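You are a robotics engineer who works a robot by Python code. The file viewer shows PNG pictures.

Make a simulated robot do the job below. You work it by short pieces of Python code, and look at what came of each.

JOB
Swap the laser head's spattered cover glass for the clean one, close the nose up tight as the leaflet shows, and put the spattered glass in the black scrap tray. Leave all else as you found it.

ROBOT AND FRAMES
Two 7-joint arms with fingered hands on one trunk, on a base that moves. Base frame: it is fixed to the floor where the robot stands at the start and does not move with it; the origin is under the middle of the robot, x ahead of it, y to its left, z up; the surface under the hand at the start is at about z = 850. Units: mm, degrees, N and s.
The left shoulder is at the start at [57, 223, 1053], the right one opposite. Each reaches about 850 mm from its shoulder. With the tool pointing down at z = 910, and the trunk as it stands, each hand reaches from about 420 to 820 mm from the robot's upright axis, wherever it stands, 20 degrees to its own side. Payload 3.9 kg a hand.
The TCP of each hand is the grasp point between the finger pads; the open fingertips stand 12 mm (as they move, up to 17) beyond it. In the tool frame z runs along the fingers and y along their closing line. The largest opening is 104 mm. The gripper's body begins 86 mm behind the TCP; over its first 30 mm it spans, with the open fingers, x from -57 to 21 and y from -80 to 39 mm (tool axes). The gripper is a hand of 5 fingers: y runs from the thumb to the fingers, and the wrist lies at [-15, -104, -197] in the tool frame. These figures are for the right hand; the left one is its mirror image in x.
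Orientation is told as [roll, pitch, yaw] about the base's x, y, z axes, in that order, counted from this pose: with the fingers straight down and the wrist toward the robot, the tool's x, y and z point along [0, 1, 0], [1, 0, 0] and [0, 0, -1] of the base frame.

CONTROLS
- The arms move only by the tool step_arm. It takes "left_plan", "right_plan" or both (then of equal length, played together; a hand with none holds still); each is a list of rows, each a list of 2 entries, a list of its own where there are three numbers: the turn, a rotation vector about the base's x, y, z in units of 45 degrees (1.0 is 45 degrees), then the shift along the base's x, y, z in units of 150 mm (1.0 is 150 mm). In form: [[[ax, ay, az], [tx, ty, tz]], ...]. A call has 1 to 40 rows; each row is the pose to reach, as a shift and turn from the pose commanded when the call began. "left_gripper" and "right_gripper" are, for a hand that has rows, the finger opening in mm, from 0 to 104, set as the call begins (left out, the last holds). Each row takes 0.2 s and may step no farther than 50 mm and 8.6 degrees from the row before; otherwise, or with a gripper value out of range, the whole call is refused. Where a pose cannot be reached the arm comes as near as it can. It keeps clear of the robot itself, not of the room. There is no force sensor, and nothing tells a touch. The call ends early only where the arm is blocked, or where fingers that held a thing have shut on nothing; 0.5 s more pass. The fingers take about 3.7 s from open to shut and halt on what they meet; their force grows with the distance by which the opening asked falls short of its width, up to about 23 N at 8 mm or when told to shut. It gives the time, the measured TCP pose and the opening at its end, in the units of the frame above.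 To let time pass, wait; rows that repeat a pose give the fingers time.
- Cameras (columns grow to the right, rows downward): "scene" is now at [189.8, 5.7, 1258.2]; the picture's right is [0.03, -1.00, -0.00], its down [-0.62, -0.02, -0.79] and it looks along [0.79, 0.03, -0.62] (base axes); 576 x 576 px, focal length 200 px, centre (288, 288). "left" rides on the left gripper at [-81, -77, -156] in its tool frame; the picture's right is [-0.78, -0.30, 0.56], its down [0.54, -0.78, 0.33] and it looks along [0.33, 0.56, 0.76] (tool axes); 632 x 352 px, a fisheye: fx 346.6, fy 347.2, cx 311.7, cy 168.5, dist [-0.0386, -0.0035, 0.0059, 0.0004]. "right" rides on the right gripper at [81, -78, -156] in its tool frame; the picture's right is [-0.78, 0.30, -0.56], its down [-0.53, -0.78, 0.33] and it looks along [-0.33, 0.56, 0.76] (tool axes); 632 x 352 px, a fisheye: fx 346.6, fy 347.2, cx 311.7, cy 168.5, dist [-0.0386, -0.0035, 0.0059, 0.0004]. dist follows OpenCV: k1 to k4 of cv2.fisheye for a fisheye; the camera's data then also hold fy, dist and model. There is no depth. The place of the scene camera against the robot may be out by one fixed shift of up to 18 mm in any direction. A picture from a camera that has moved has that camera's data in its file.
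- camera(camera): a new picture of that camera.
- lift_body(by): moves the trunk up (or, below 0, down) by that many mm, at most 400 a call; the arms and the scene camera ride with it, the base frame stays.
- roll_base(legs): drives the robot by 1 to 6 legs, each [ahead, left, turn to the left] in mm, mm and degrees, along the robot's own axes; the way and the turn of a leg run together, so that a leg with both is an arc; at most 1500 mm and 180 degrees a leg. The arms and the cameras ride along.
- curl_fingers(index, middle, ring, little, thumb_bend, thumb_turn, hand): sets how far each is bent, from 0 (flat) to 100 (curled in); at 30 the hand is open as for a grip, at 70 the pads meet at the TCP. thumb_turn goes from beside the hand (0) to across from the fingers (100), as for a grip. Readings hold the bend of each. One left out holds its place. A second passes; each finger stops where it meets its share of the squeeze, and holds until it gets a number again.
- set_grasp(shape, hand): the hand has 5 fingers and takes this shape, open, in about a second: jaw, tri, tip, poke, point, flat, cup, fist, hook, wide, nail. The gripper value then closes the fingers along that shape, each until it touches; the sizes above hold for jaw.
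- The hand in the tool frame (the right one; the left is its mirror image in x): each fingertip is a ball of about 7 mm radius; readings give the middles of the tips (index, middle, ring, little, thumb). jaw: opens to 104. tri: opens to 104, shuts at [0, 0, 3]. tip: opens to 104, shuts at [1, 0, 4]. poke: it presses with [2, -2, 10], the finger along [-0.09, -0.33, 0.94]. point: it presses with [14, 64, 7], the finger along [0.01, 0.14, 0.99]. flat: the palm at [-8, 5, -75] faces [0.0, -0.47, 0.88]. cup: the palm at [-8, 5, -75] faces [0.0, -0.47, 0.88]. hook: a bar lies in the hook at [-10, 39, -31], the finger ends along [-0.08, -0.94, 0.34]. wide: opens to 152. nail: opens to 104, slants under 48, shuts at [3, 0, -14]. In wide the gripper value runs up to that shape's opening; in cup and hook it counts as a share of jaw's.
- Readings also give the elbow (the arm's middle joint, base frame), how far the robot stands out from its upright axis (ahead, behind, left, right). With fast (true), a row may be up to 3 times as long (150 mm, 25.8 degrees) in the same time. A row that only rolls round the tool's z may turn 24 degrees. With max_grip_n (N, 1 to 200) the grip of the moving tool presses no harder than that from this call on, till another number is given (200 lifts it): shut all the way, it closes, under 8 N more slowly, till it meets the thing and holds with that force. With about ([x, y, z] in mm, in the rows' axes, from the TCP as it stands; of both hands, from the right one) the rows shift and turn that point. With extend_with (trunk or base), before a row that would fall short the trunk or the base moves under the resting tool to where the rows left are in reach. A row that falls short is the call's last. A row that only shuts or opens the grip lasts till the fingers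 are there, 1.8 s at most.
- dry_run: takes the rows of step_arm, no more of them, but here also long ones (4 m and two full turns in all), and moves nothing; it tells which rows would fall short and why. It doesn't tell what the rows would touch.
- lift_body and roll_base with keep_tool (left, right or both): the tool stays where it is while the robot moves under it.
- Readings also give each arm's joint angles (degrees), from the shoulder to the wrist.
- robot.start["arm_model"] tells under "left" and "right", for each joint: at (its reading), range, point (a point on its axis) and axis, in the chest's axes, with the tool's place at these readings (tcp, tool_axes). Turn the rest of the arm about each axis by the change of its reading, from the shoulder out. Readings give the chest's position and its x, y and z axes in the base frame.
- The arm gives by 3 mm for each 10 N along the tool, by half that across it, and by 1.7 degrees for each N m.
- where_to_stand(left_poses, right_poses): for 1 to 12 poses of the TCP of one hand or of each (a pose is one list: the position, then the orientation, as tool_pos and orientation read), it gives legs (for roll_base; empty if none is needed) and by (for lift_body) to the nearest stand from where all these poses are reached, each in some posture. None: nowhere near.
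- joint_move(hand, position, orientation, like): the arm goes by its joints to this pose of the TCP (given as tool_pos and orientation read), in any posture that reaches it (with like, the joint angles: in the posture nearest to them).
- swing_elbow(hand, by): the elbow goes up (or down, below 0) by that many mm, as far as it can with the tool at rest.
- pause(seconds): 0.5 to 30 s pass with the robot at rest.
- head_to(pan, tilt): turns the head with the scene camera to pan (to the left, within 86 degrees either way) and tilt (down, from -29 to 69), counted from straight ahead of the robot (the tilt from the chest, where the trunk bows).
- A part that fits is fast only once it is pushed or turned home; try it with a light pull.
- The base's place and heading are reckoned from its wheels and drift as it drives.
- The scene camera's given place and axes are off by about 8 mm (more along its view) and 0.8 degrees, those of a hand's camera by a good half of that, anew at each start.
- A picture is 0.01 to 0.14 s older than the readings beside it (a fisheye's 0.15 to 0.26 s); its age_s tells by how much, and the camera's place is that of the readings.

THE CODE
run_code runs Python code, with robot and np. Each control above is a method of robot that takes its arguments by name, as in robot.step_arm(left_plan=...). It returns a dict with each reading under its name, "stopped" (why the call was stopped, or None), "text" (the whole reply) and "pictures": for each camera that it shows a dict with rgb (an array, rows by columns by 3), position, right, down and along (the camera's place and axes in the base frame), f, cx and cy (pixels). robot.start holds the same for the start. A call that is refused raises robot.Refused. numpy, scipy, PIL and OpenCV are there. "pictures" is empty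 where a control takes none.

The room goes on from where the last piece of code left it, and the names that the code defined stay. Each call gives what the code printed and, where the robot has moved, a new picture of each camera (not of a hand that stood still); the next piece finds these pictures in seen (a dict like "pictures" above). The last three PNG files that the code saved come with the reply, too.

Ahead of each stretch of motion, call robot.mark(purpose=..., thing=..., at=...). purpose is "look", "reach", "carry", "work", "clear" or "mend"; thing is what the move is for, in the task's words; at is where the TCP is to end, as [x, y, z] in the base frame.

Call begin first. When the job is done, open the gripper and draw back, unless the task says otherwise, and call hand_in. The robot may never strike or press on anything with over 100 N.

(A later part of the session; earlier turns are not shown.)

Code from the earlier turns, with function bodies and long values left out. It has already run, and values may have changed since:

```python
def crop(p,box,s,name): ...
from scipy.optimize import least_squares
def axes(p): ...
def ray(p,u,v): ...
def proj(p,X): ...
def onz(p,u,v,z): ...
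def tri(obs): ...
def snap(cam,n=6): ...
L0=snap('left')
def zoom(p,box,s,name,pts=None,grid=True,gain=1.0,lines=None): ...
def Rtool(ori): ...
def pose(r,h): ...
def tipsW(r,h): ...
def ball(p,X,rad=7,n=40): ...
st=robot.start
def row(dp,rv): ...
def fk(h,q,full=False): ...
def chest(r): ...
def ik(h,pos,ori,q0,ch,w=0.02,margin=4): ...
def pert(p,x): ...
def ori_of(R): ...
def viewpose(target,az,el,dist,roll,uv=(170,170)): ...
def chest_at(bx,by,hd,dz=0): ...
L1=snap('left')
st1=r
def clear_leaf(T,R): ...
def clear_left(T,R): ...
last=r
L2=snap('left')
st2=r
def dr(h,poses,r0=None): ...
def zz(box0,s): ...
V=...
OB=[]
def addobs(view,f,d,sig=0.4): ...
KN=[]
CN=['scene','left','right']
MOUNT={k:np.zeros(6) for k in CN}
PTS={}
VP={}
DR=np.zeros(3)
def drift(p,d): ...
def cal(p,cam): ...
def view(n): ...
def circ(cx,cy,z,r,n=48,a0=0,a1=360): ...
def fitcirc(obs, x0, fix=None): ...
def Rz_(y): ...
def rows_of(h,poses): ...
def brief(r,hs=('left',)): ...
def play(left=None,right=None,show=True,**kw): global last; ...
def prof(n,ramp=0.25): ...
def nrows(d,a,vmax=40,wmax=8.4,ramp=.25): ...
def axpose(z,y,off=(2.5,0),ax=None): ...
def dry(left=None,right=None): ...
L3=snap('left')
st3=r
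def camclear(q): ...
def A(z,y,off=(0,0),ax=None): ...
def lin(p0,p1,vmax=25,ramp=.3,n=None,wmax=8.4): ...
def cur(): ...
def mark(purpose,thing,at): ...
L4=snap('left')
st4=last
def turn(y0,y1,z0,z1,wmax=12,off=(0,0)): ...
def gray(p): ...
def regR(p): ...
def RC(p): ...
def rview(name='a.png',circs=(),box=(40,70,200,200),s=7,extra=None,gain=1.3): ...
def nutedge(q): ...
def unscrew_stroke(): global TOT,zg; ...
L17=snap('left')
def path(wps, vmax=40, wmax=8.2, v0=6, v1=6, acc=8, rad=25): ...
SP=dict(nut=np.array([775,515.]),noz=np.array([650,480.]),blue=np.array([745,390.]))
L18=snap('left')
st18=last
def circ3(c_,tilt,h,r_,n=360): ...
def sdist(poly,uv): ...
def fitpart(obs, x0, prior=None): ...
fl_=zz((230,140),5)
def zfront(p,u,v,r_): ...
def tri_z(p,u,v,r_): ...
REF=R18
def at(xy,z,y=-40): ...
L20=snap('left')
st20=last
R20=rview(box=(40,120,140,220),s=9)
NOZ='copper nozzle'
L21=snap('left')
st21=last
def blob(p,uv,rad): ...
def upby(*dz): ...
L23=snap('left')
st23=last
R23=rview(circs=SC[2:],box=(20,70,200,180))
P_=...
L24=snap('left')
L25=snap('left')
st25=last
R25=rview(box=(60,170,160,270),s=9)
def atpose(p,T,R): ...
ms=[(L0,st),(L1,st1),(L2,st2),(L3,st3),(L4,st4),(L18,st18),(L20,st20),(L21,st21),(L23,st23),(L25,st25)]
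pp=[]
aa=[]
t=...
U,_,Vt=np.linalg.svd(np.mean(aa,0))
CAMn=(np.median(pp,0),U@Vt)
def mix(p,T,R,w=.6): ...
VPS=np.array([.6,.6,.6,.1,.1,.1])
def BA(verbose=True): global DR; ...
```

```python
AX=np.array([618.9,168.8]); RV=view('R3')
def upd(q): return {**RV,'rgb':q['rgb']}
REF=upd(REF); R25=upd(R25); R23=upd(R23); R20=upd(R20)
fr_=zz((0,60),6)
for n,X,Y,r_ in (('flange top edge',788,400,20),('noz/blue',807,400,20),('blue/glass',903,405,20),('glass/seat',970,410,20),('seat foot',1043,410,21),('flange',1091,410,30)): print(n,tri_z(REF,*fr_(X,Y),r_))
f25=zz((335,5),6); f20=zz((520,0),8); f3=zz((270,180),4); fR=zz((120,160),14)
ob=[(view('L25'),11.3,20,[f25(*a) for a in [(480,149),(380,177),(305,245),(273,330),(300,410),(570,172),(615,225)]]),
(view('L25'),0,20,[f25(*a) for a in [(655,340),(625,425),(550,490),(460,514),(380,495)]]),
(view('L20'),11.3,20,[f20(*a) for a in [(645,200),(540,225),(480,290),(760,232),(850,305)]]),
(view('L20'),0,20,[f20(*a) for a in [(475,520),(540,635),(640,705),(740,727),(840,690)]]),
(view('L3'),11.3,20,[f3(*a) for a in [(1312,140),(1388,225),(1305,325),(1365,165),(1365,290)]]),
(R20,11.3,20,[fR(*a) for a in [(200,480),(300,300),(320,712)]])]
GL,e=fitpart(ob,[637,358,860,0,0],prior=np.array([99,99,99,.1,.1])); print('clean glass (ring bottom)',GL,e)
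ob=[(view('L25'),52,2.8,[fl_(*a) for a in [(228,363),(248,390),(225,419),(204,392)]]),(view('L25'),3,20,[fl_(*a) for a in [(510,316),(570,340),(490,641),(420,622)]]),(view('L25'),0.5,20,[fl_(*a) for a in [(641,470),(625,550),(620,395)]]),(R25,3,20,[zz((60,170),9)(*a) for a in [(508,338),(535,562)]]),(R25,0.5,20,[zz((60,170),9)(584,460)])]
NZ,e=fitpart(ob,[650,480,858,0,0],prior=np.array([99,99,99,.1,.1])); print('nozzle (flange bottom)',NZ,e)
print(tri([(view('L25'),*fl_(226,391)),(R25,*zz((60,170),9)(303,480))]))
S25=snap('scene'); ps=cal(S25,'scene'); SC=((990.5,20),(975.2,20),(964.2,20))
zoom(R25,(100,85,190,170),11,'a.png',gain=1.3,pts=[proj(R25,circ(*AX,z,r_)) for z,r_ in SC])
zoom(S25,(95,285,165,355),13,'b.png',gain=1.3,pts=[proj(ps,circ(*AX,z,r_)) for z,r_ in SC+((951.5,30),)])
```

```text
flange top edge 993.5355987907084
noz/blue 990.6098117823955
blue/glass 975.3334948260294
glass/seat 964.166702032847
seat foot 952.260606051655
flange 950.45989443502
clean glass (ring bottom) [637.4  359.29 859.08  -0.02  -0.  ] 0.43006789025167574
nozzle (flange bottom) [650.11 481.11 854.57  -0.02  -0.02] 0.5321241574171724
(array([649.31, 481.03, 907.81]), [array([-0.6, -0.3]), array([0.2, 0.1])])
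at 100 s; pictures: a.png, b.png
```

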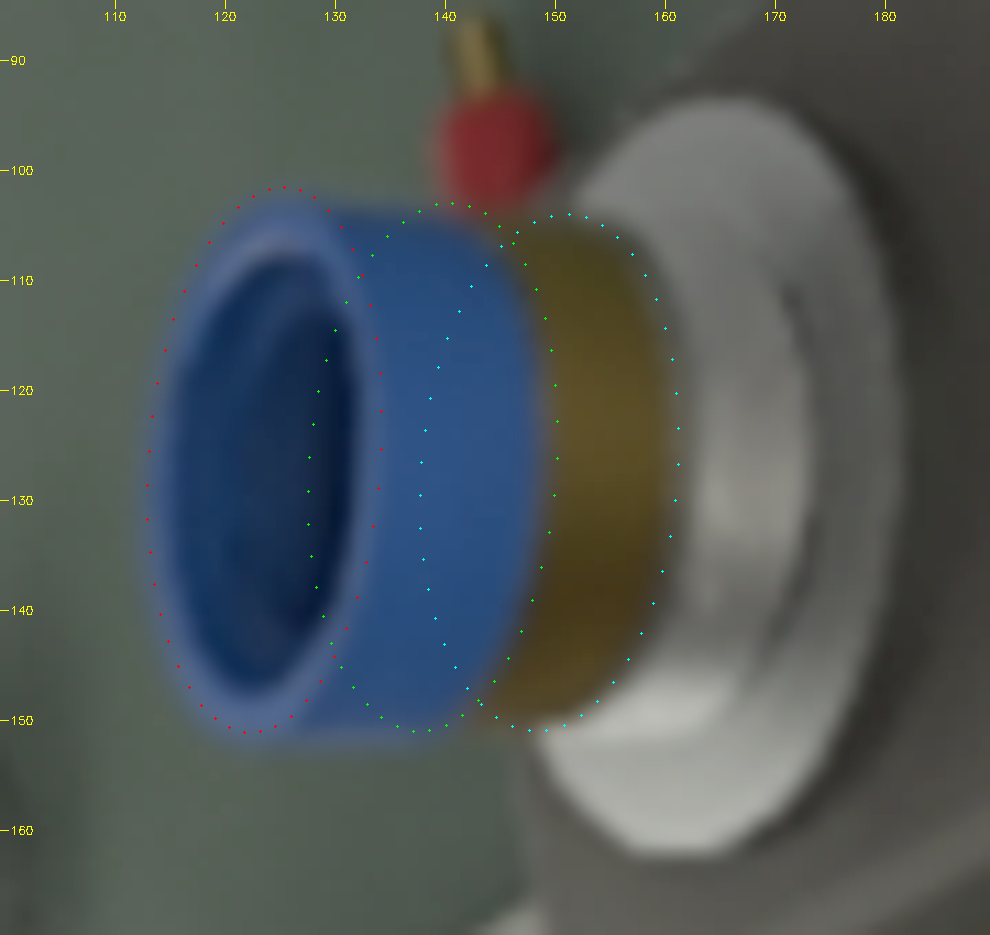

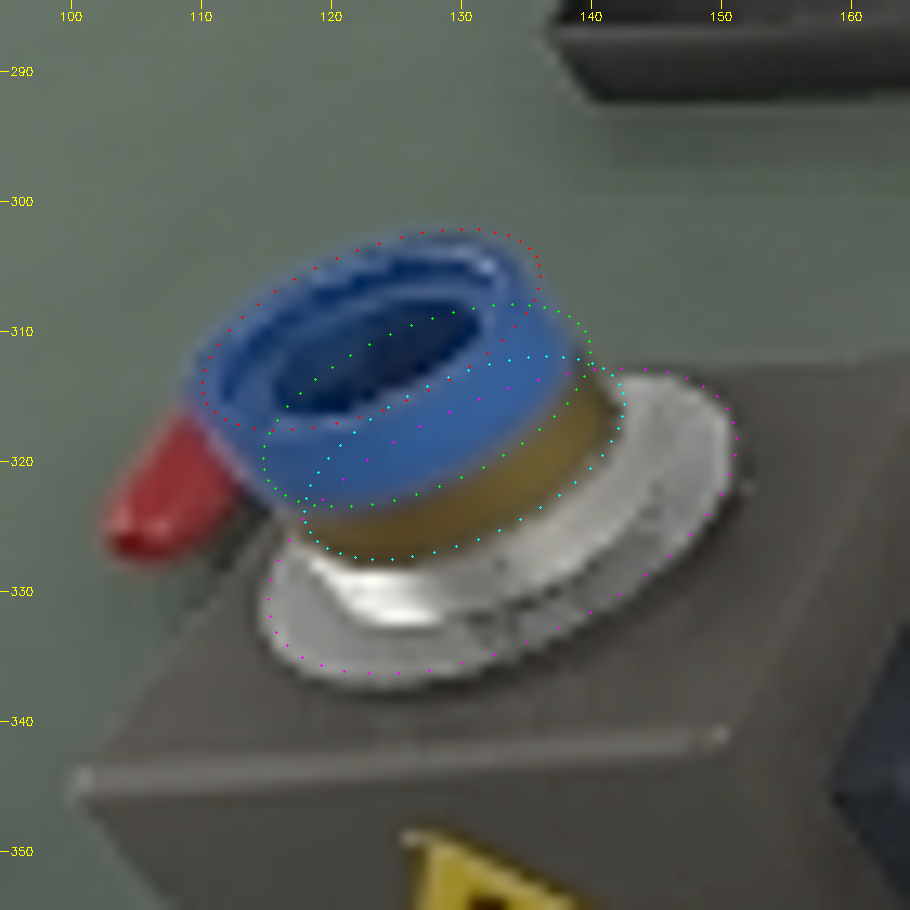

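```python
BLUE='blue spacer ring'
g=A(987,-40,(0,-.5),AX+[-.5,.8]); t=cur()[0]
P_=path([[*t,-40],[t[0],t[1],985,-40],[*g[0][:2],1050,-40],[*g[0],-40]],rad=[(55,100),(100,40)],v0=10,v1=4,vmax=45,acc=7)
print(np.array([p[0] for p in P_]).round(),dry(P_))
mark('reach',BLUE,g[0]); play(P_)
def lview(name='b.png',circs=(),c0=None,box=(250,150,430,310),s=6):
    p0=snap('left'); p=cal(mix(p0,*cur()),'left'); c0=AX if c0 is None else c0
    zoom(p,box,s,name,gain=1.3,pts=[proj(p,circ(*c0[:2],z,r_)) for z,r_ in circs]); return p
R26=rview(circs=SC,box=(80,70,200,190),s=8); L26=lview(circs=SC+((951.5,30),)); st26=last
```

```text
[[ 650.  480.  890.]
 [ 650.  480.  910.]
 [ 650.  480.  935.]
 [ 649.  468.  965.]
 [ 646.  437.  988.]
 [ 642.  397. 1002.]
 [ 637.  355. 1011.]
 [ 633.  313. 1020.]
 [ 629.  271. 1029.]
 [ 625.  232. 1035.]
 [ 622.  199. 1036.]
 [ 619.  175. 1026.]
 [ 619.  169. 1008.]
 [ 619.  169.  994.]
 [ 619.  169.  987.]] every row is in reach
t 103.4 stopped: None
  left [619.6, 167.0, 985.8] [0.0, 0.2, -39.8] cmd [618.78 169.28 987.  ] gap 52.7 tri bend [49.0, 49.0, 95.0, 96.0, 50.0, 100.0]
   tips [[-9.2, 33.9, 3.1], [7.8, 33.5, 3.4], [25.2, -6.8, -55.8], [37.2, -7.7, -62.1], [-0.3, -34.6, 2.6]] q [141.0, 79.0, -109.1, 119.4, 95.1, -70.4, 20.3]
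at 103 s; pictures: scene, left, a.png, b.png
```

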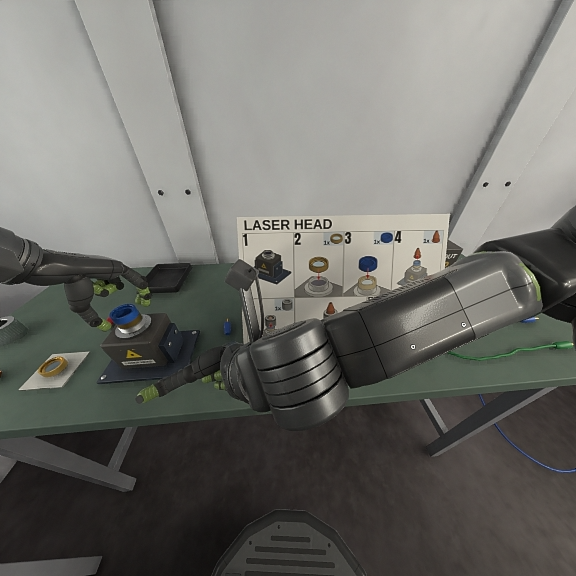

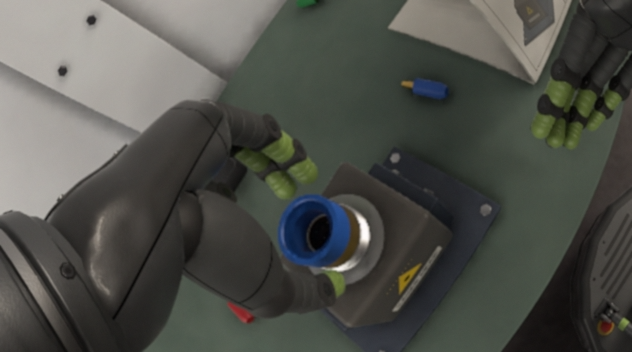

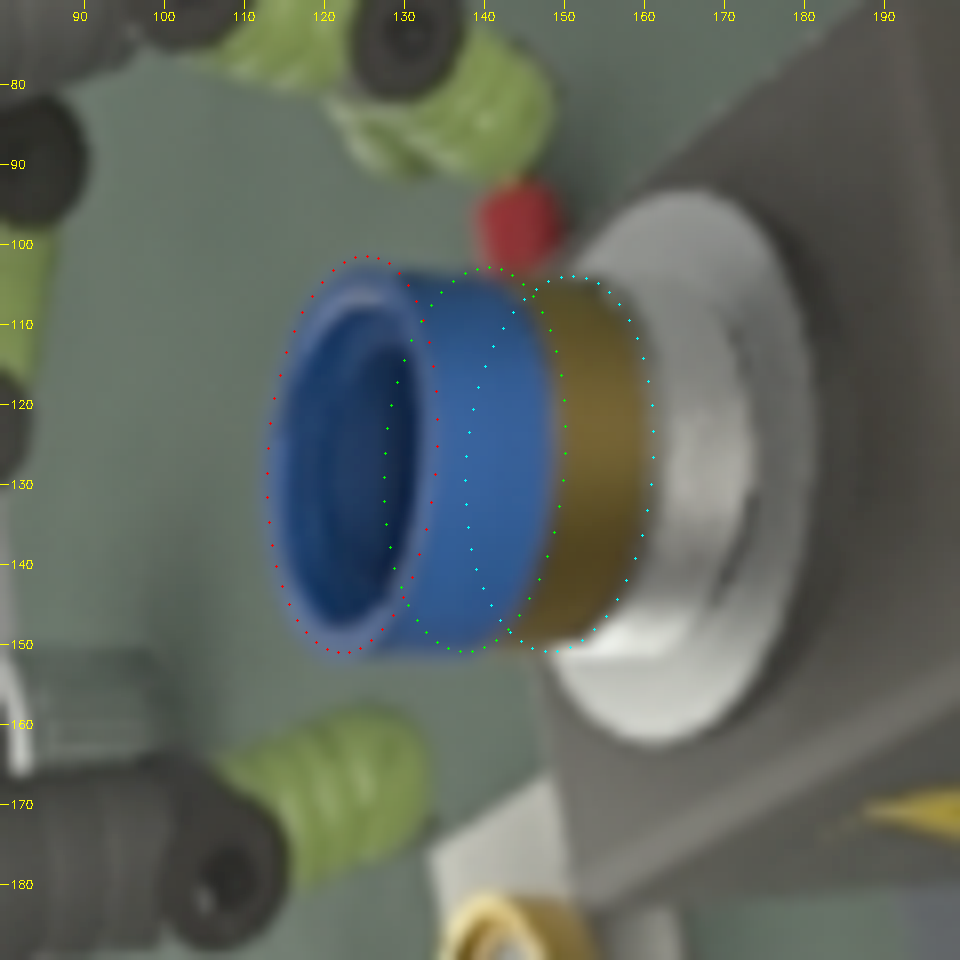

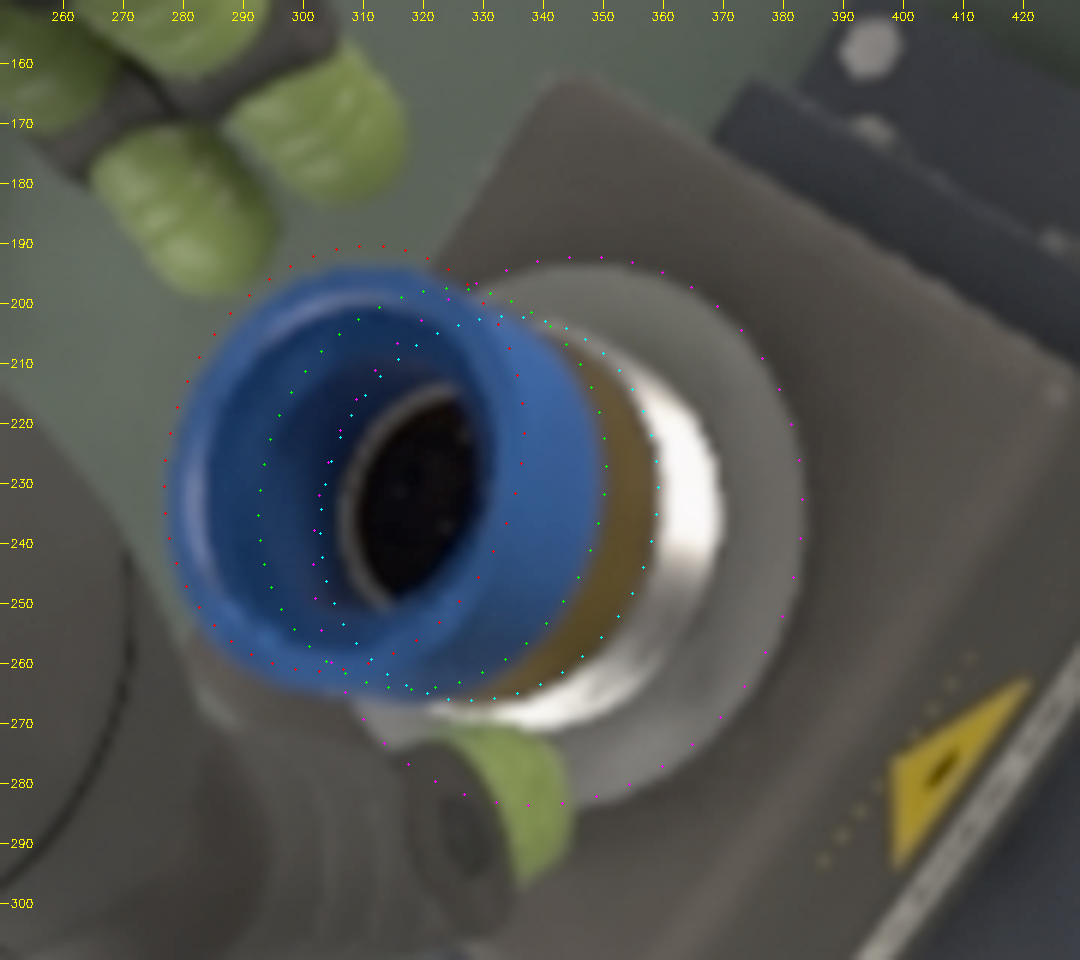

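```python
play([cur()],left_gripper=0,max_grip_n=8)
R27=rview('c.png',circs=SC,box=(80,70,200,190),s=8); L27=lview(); st27=last
assert 28<last['left_finger_gap']<44
mark('carry',BLUE,[*SP['blue'],868])
play(upby(3,8,16,26))
R28=rview(circs=SC[1:],box=(70,70,190,190),s=8); L28=lview(circs=SC[1:]+((951.5,30),)); st28=last
```

```text
t 105.2 stopped: None
  left [619.8, 166.9, 985.7] [0.0, 0.2, -39.8] cmd [618.78 169.28 987.  ] gap 32.6 tri bend [58.0, 58.0, 99.0, 100.0, 56.0, 100.0]
   tips [[-9.1, 21.6, 3.9], [7.9, 22.2, 4.1], [24.0, -6.9, -60.1], [35.9, -8.3, -66.6], [-0.4, -26.9, 3.5]] q [140.9, 79.0, -109.1, 119.4, 95.1, -70.3, 20.2]
t 106.4 stopped: None
  left [618.7, 168.8, 1014.3] [0.0, 0.2, -39.8] cmd [ 618.78  169.28 1013.  ] gap 31.4 tri bend [59.0, 59.0, 100.0, 100.0, 56.0, 100.0]
   tips [[-9.1, 21.6, 3.9], [9.2, 21.7, 4.1], [24.8, -3.5, -66.3], [37.5, -5.0, -71.3], [-0.4, -26.9, 3.5]] q [142.5, 77.6, -106.5, 117.1, 97.9, -73.7, 19.5]
at 106 s; pictures: scene, left, c.png, a.png, b.png
```

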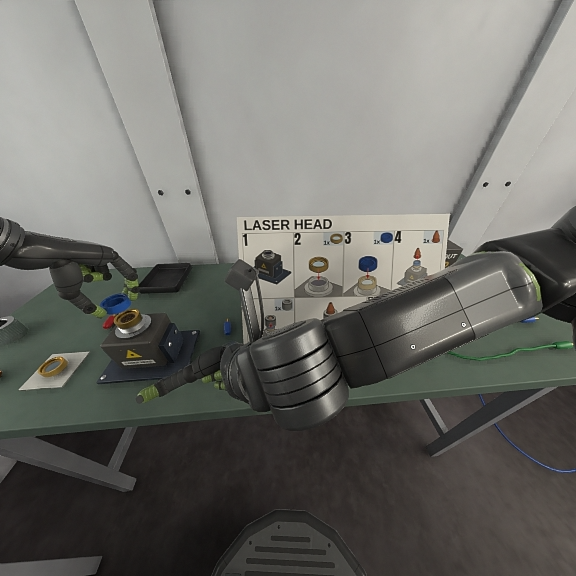

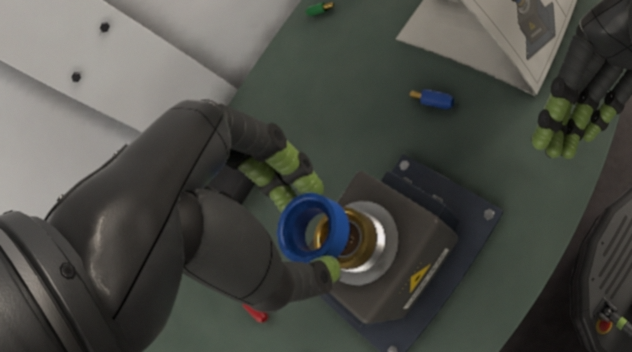

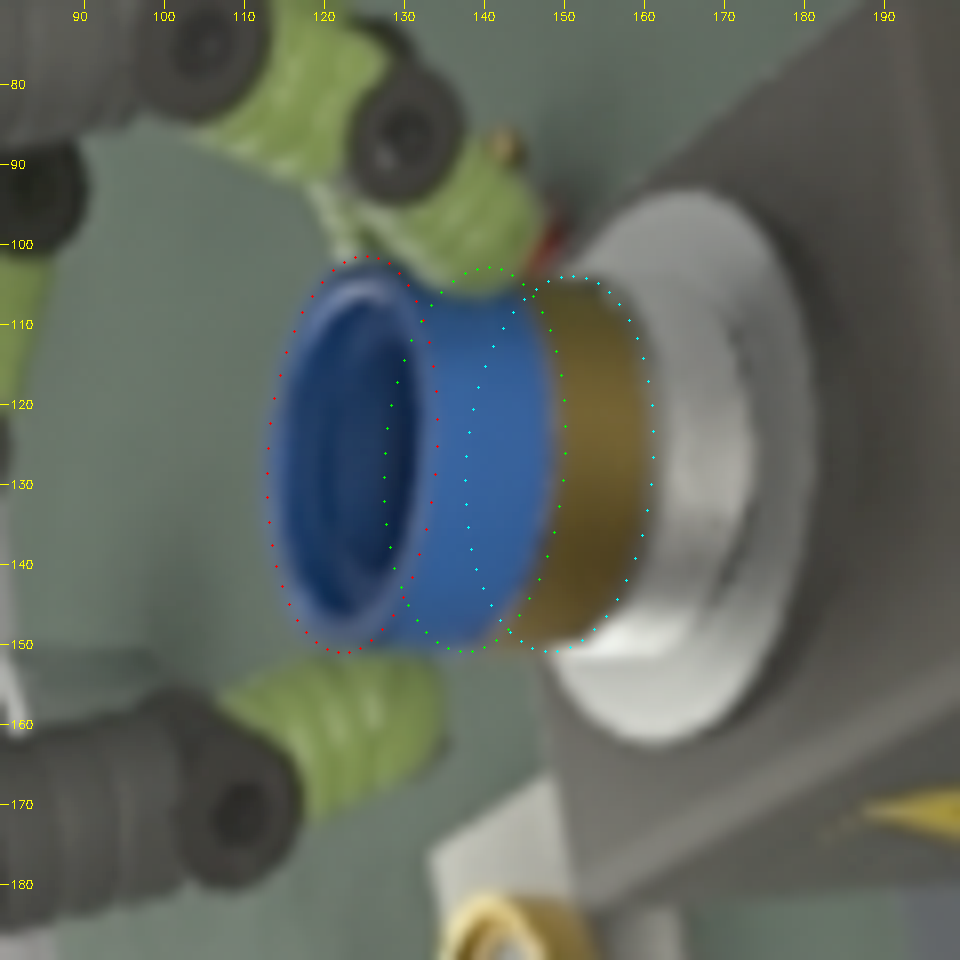

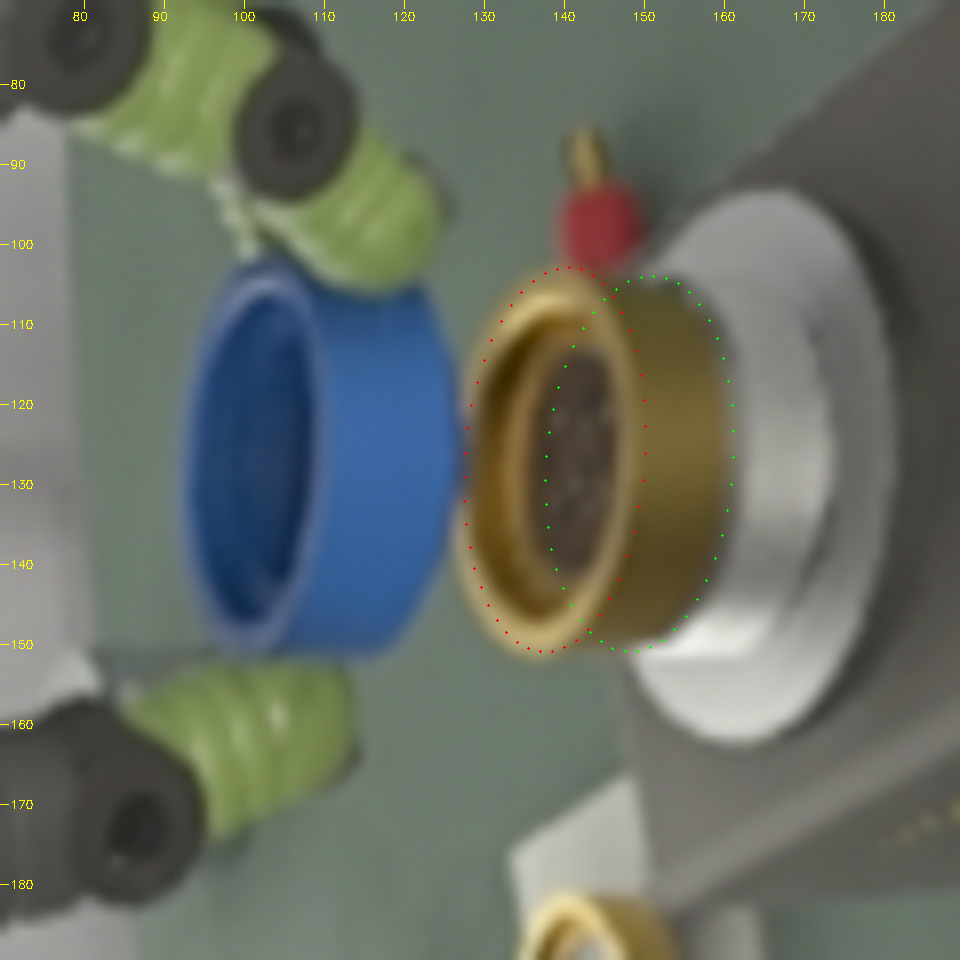

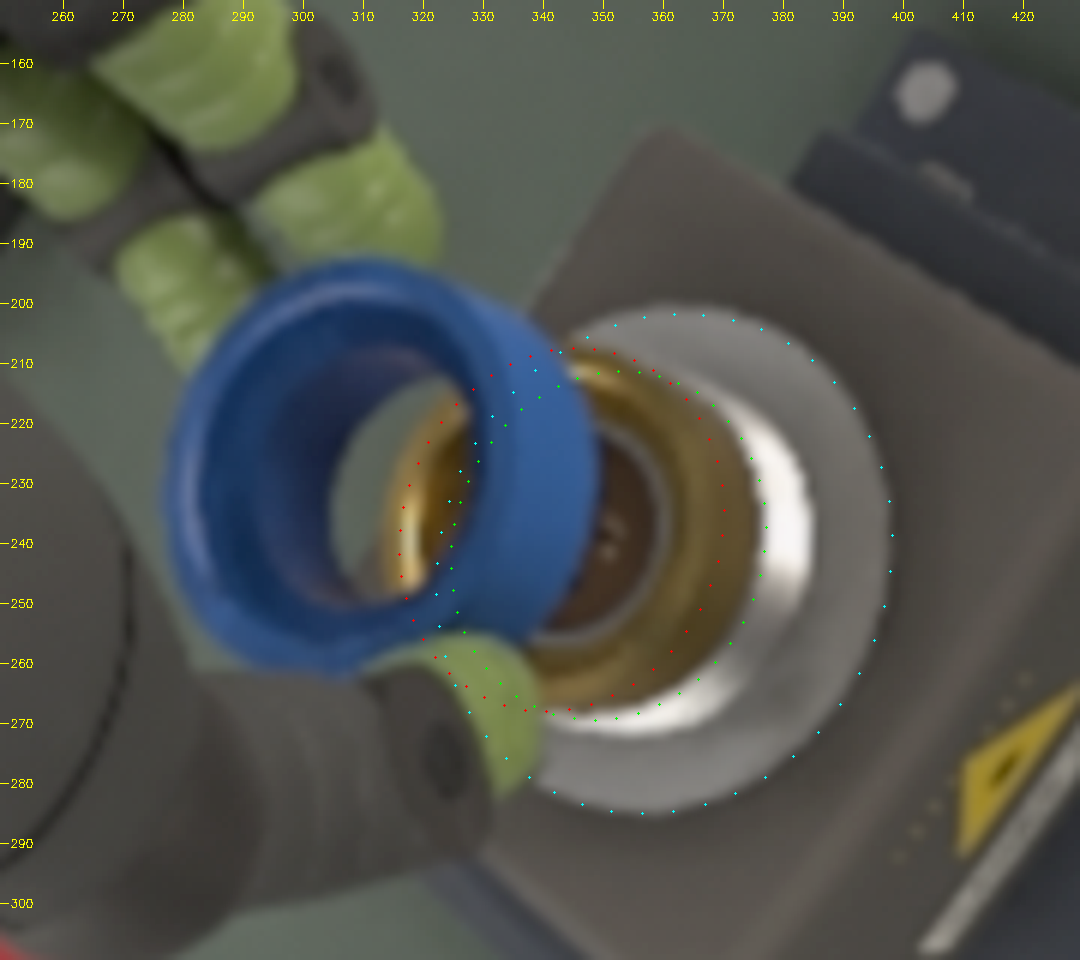

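```python
t=cur()[0]
P_=path([[*t,-40],[t[0],t[1],1035,-40],[*SP['blue'],975,-40],[*SP['blue'],870,-40]],rad=[(20,50),(100,60)],v0=10,v1=3,vmax=42,acc=6)+[at(SP['blue'],867)]
print(np.array([p[0] for p in P_]).round(),dry(P_))
play(P_)
L29=lview('a.png'); st29=last; S29=snap('scene'); zoom(S29,(20,290,120,370),10,'c.png',gain=1.3)
```

```text
[[ 621.  173. 1024.]
 [ 629.  188. 1028.]
 [ 641.  208. 1024.]
 [ 655.  232. 1018.]
 [ 672.  262. 1010.]
 [ 691.  295. 1001.]
 [ 710.  329.  990.]
 [ 727.  359.  974.]
 [ 739.  380.  952.]
 [ 745.  389.  926.]
 [ 745.  390.  904.]
 [ 745.  390.  887.]
 [ 745.  390.  876.]
 [ 745.  390.  870.]
 [ 745.  390.  867.]] every row is in reach
t 109.8 stopped: None
  left [745.0, 389.6, 867.8] [0.0, 0.2, -39.8] cmd [745. 390. 867.] gap 31.0 tri bend [59.0, 59.0, 100.0, 100.0, 57.0, 100.0]
   tips [[-9.3, 21.2, 4.5], [7.7, 21.7, 3.6], [24.8, -3.5, -66.3], [37.5, -5.0, -71.3], [0.8, -26.8, 3.0]] q [123.9, 84.3, -114.6, 76.2, 112.9, -59.1, -36.1]
at 110 s; pictures: scene, left, a.png, c.png
```

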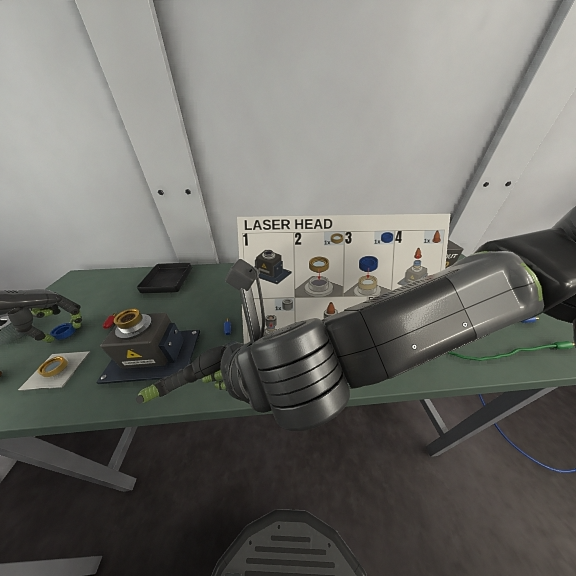

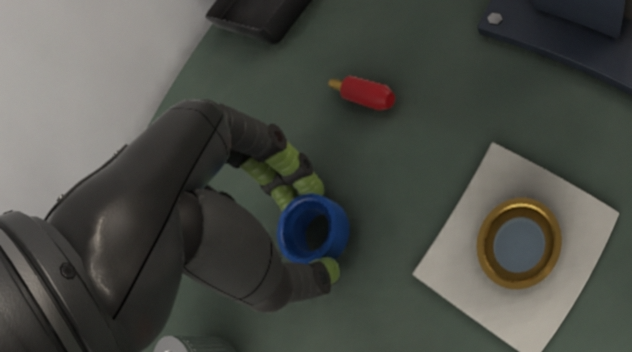

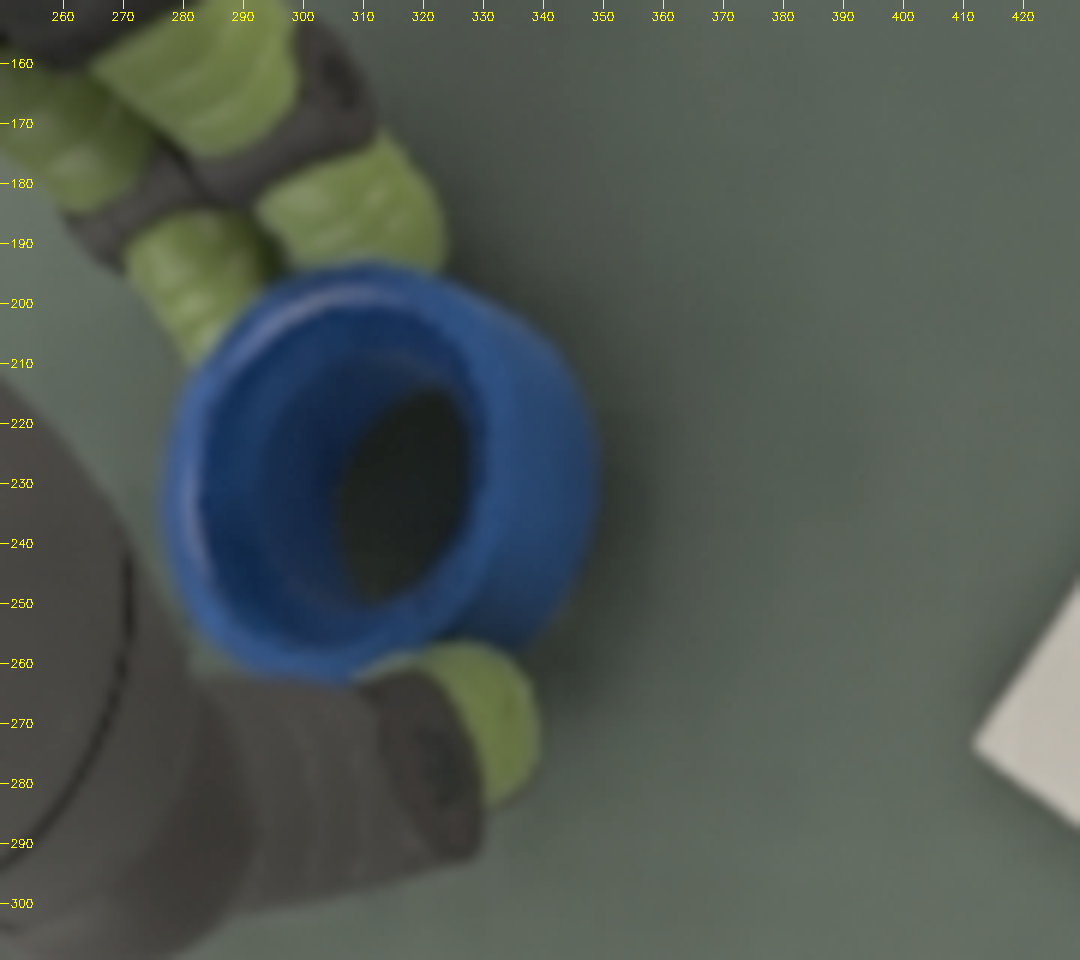

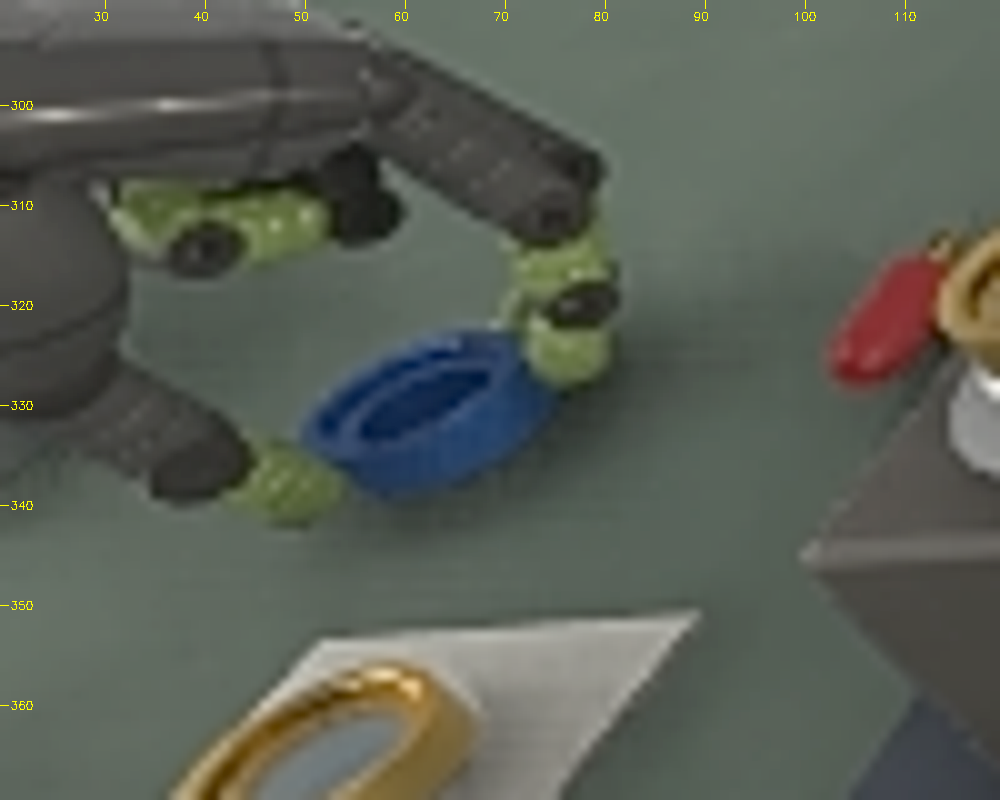

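```python
mark('clear',BLUE,[*SP['blue'],920])
play([cur()],left_gripper=52)
L30=lview('c.png'); st30=last; S30=snap('scene')
OLD='spattered cover glass'
g=A(974.7,-40,(0,-1.2),AX+[0,.6]); t=cur()[0]
P_=path([[*t,-40],[t[0],t[1],970,-40],[*g[0][:2],1035,-40],[*g[0],-40]],rad=[(70,90),(90,35)],v0=10,v1=3,vmax=45,acc=7)
print(np.array([p[0] for p in P_]).round(),dry(P_))
mark('reach',OLD,g[0]); play(P_)
R31=rview(circs=SC[1:],box=(80,70,200,190),s=8); L31=lview(circs=SC[1:]+((951.5,30),)); st31=last; gOLD=g
```

```text
t 111.4 stopped: None
  left [745.1, 389.5, 868.3] [0.0, 0.2, -39.8] cmd [745. 390. 867.] gap 51.6 tri bend [50.0, 50.0, 95.0, 96.0, 50.0, 100.0]
   tips [[-8.9, 33.1, 4.2], [9.4, 32.4, 4.4], [24.8, -6.9, -55.9], [35.8, -7.8, -61.9], [0.3, -34.5, 3.0]] q [123.9, 84.3, -114.5, 76.2, 112.9, -59.1, -36.0]
[[ 745.  390.  879.]
 [ 745.  390.  898.]
 [ 744.  388.  923.]
 [ 737.  376.  951.]
 [ 724.  352.  975.]
 [ 705.  318.  991.]
 [ 684.  283. 1001.]
 [ 664.  248. 1012.]
 [ 647.  216. 1020.]
 [ 632.  190. 1021.]
 [ 621.  171. 1011.]
 [ 620.  169.  993.]
 [ 620.  169.  981.]
 [ 620.  169.  975.]] every row is in reach
t 114.7 stopped: None
  left [619.2, 168.7, 975.6] [0.0, 0.2, -39.8] cmd [619.82 168.63 974.7 ] gap 51.6 tri bend [50.0, 50.0, 95.0, 96.0, 50.0, 100.0]
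   tips [[-8.9, 33.1, 4.2], [9.4, 32.4, 4.4], [24.5, -6.6, -54.7], [35.8, -7.8, -61.9], [0.3, -34.5, 3.0]] q [138.7, 79.8, -108.9, 120.3, 93.5, -69.0, 20.3]
at 115 s; pictures: scene, left, c.png, a.png, b.png
```

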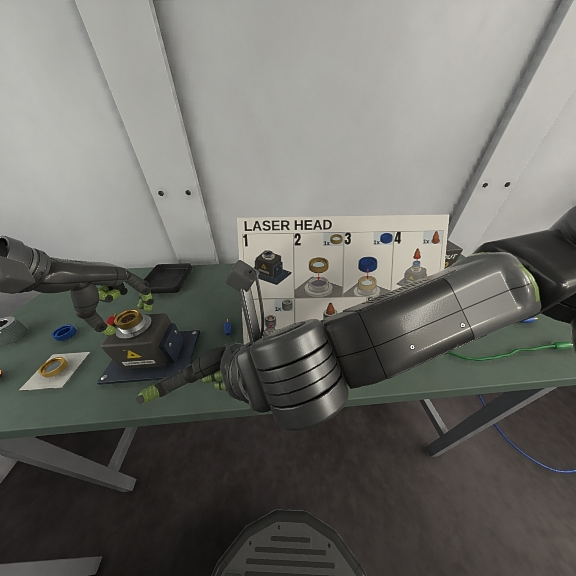

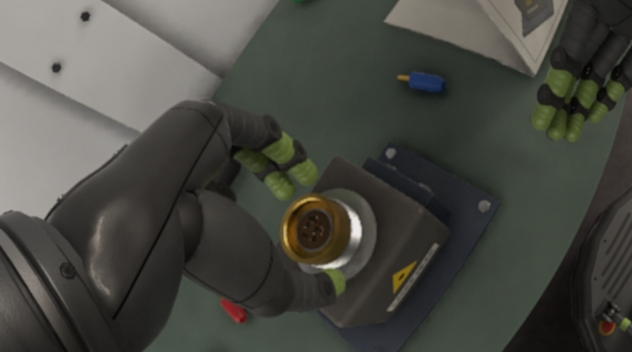

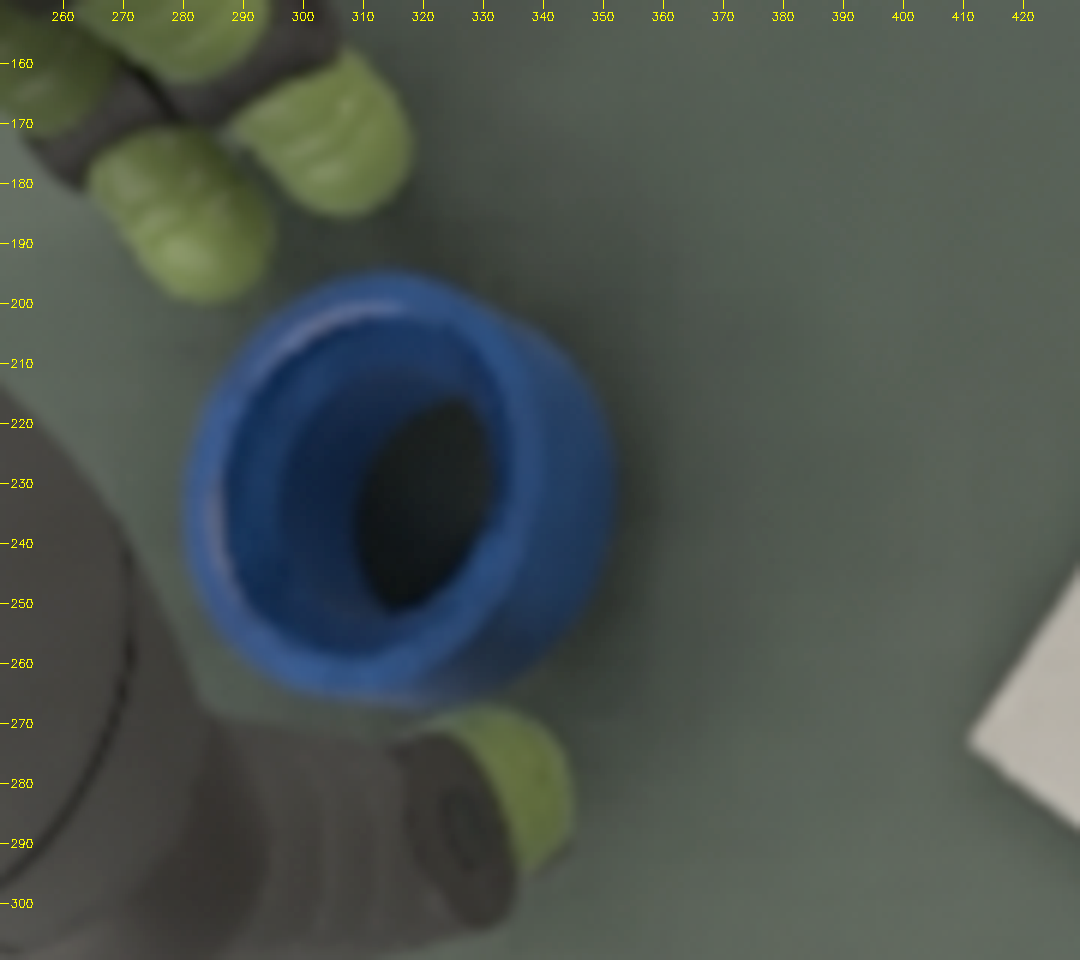

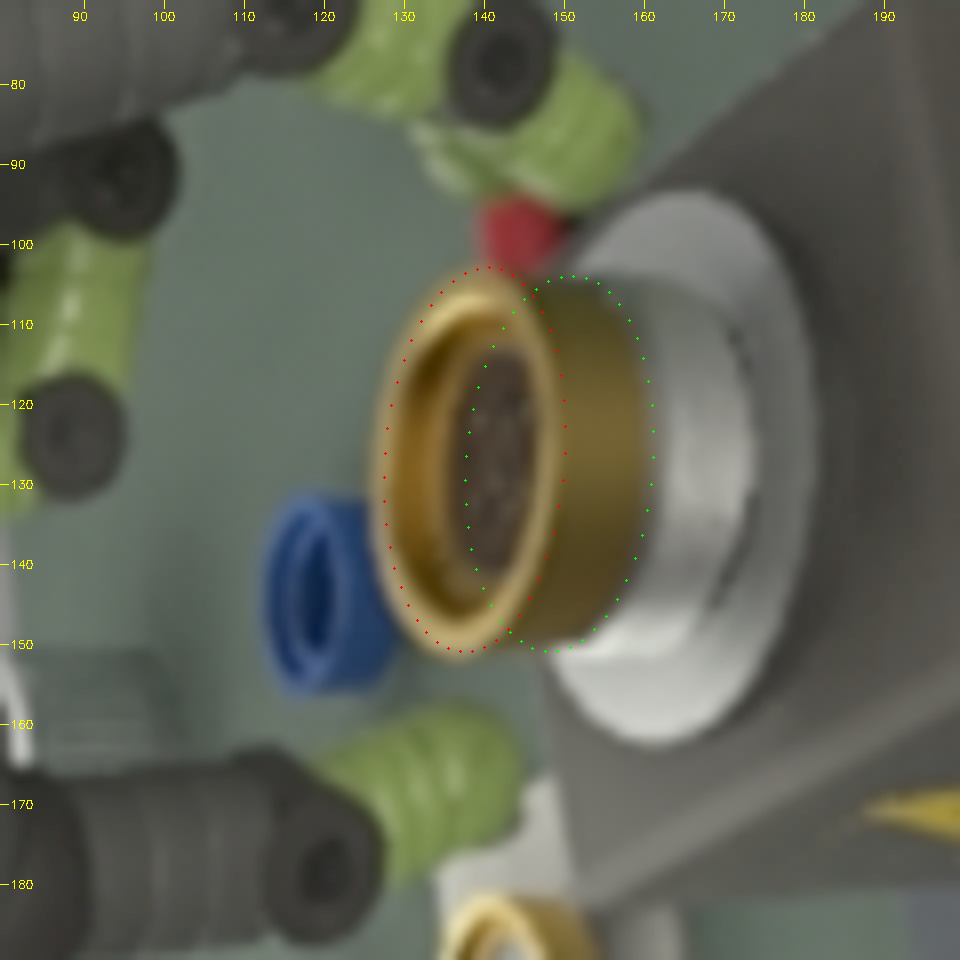

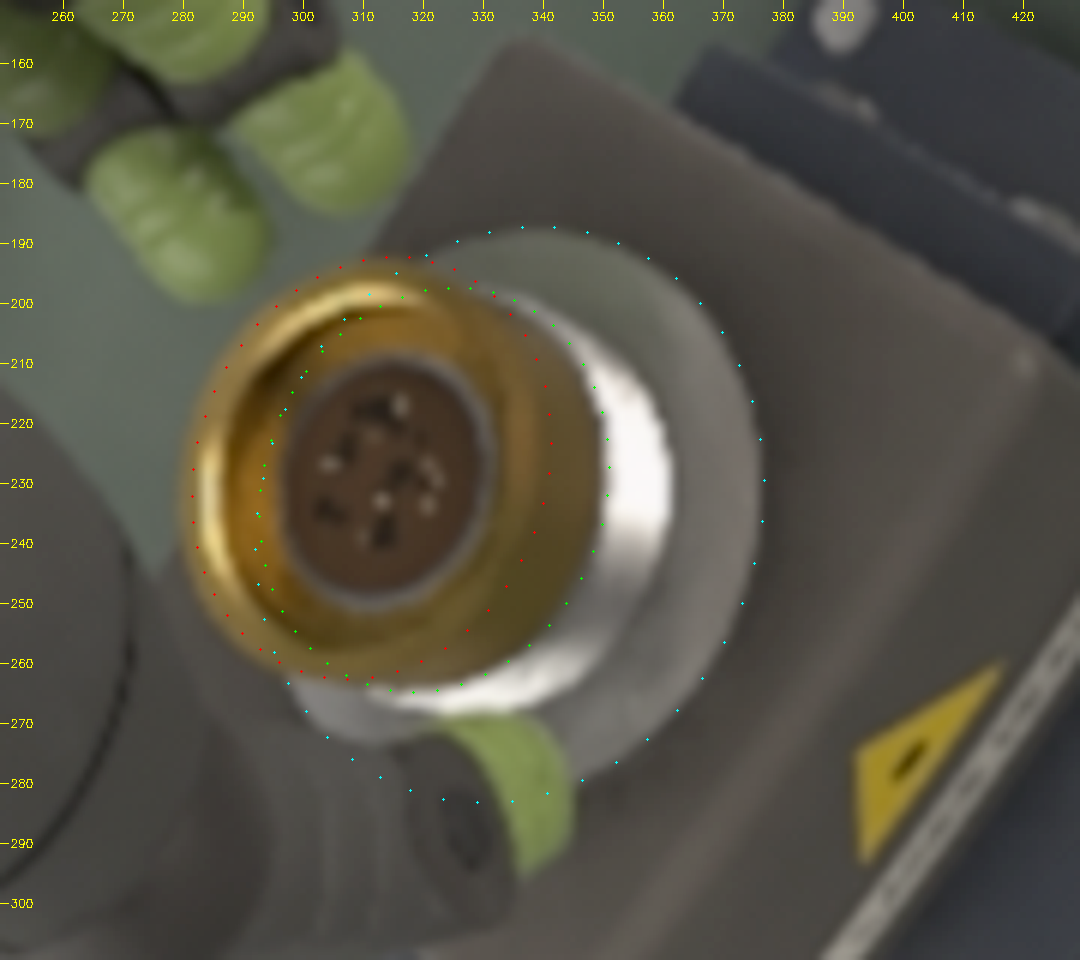

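```python
play([cur()],left_gripper=0,max_grip_n=8)
R32=rview('c.png',circs=SC[1:],box=(80,70,200,190),s=8); L32=lview(); st32=last
assert 28<last['left_finger_gap']<44
mark('carry',OLD,[915,192,870])
play(upby(3,8,16,26))
R33=rview(circs=((964.2,21),),box=(80,70,200,190),s=8); L33=lview(circs=((964.2,21),(951.5,30))); st33=last
```

```text
t 116.5 stopped: None
  left [619.4, 169.2, 974.6] [0.0, 0.2, -39.8] cmd [619.82 168.63 974.7 ] gap 31.9 tri bend [58.0, 58.0, 98.0, 99.0, 56.0, 100.0]
   tips [[-9.0, 22.4, 4.7], [8.8, 22.1, 3.8], [25.1, -6.7, -60.1], [35.7, -7.7, -66.9], [-0.6, -25.3, 2.6]] q [138.8, 79.8, -108.8, 120.3, 93.6, -69.0, 20.4]
t 117.7 stopped: None
  left [620.8, 168.3, 1000.4] [0.0, 0.2, -39.8] cmd [ 619.82  168.63 1000.7 ] gap 32.7 tri bend [58.0, 59.0, 100.0, 100.0, 56.0, 100.0]
   tips [[-9.0, 22.4, 4.7], [8.8, 22.1, 3.8], [24.8, -3.9, -65.5], [36.5, -6.1, -69.9], [-0.6, -25.3, 2.6]] q [140.2, 78.1, -106.4, 118.1, 96.3, -72.1, 19.9]
at 118 s; pictures: scene, left, c.png, a.png, b.png
```

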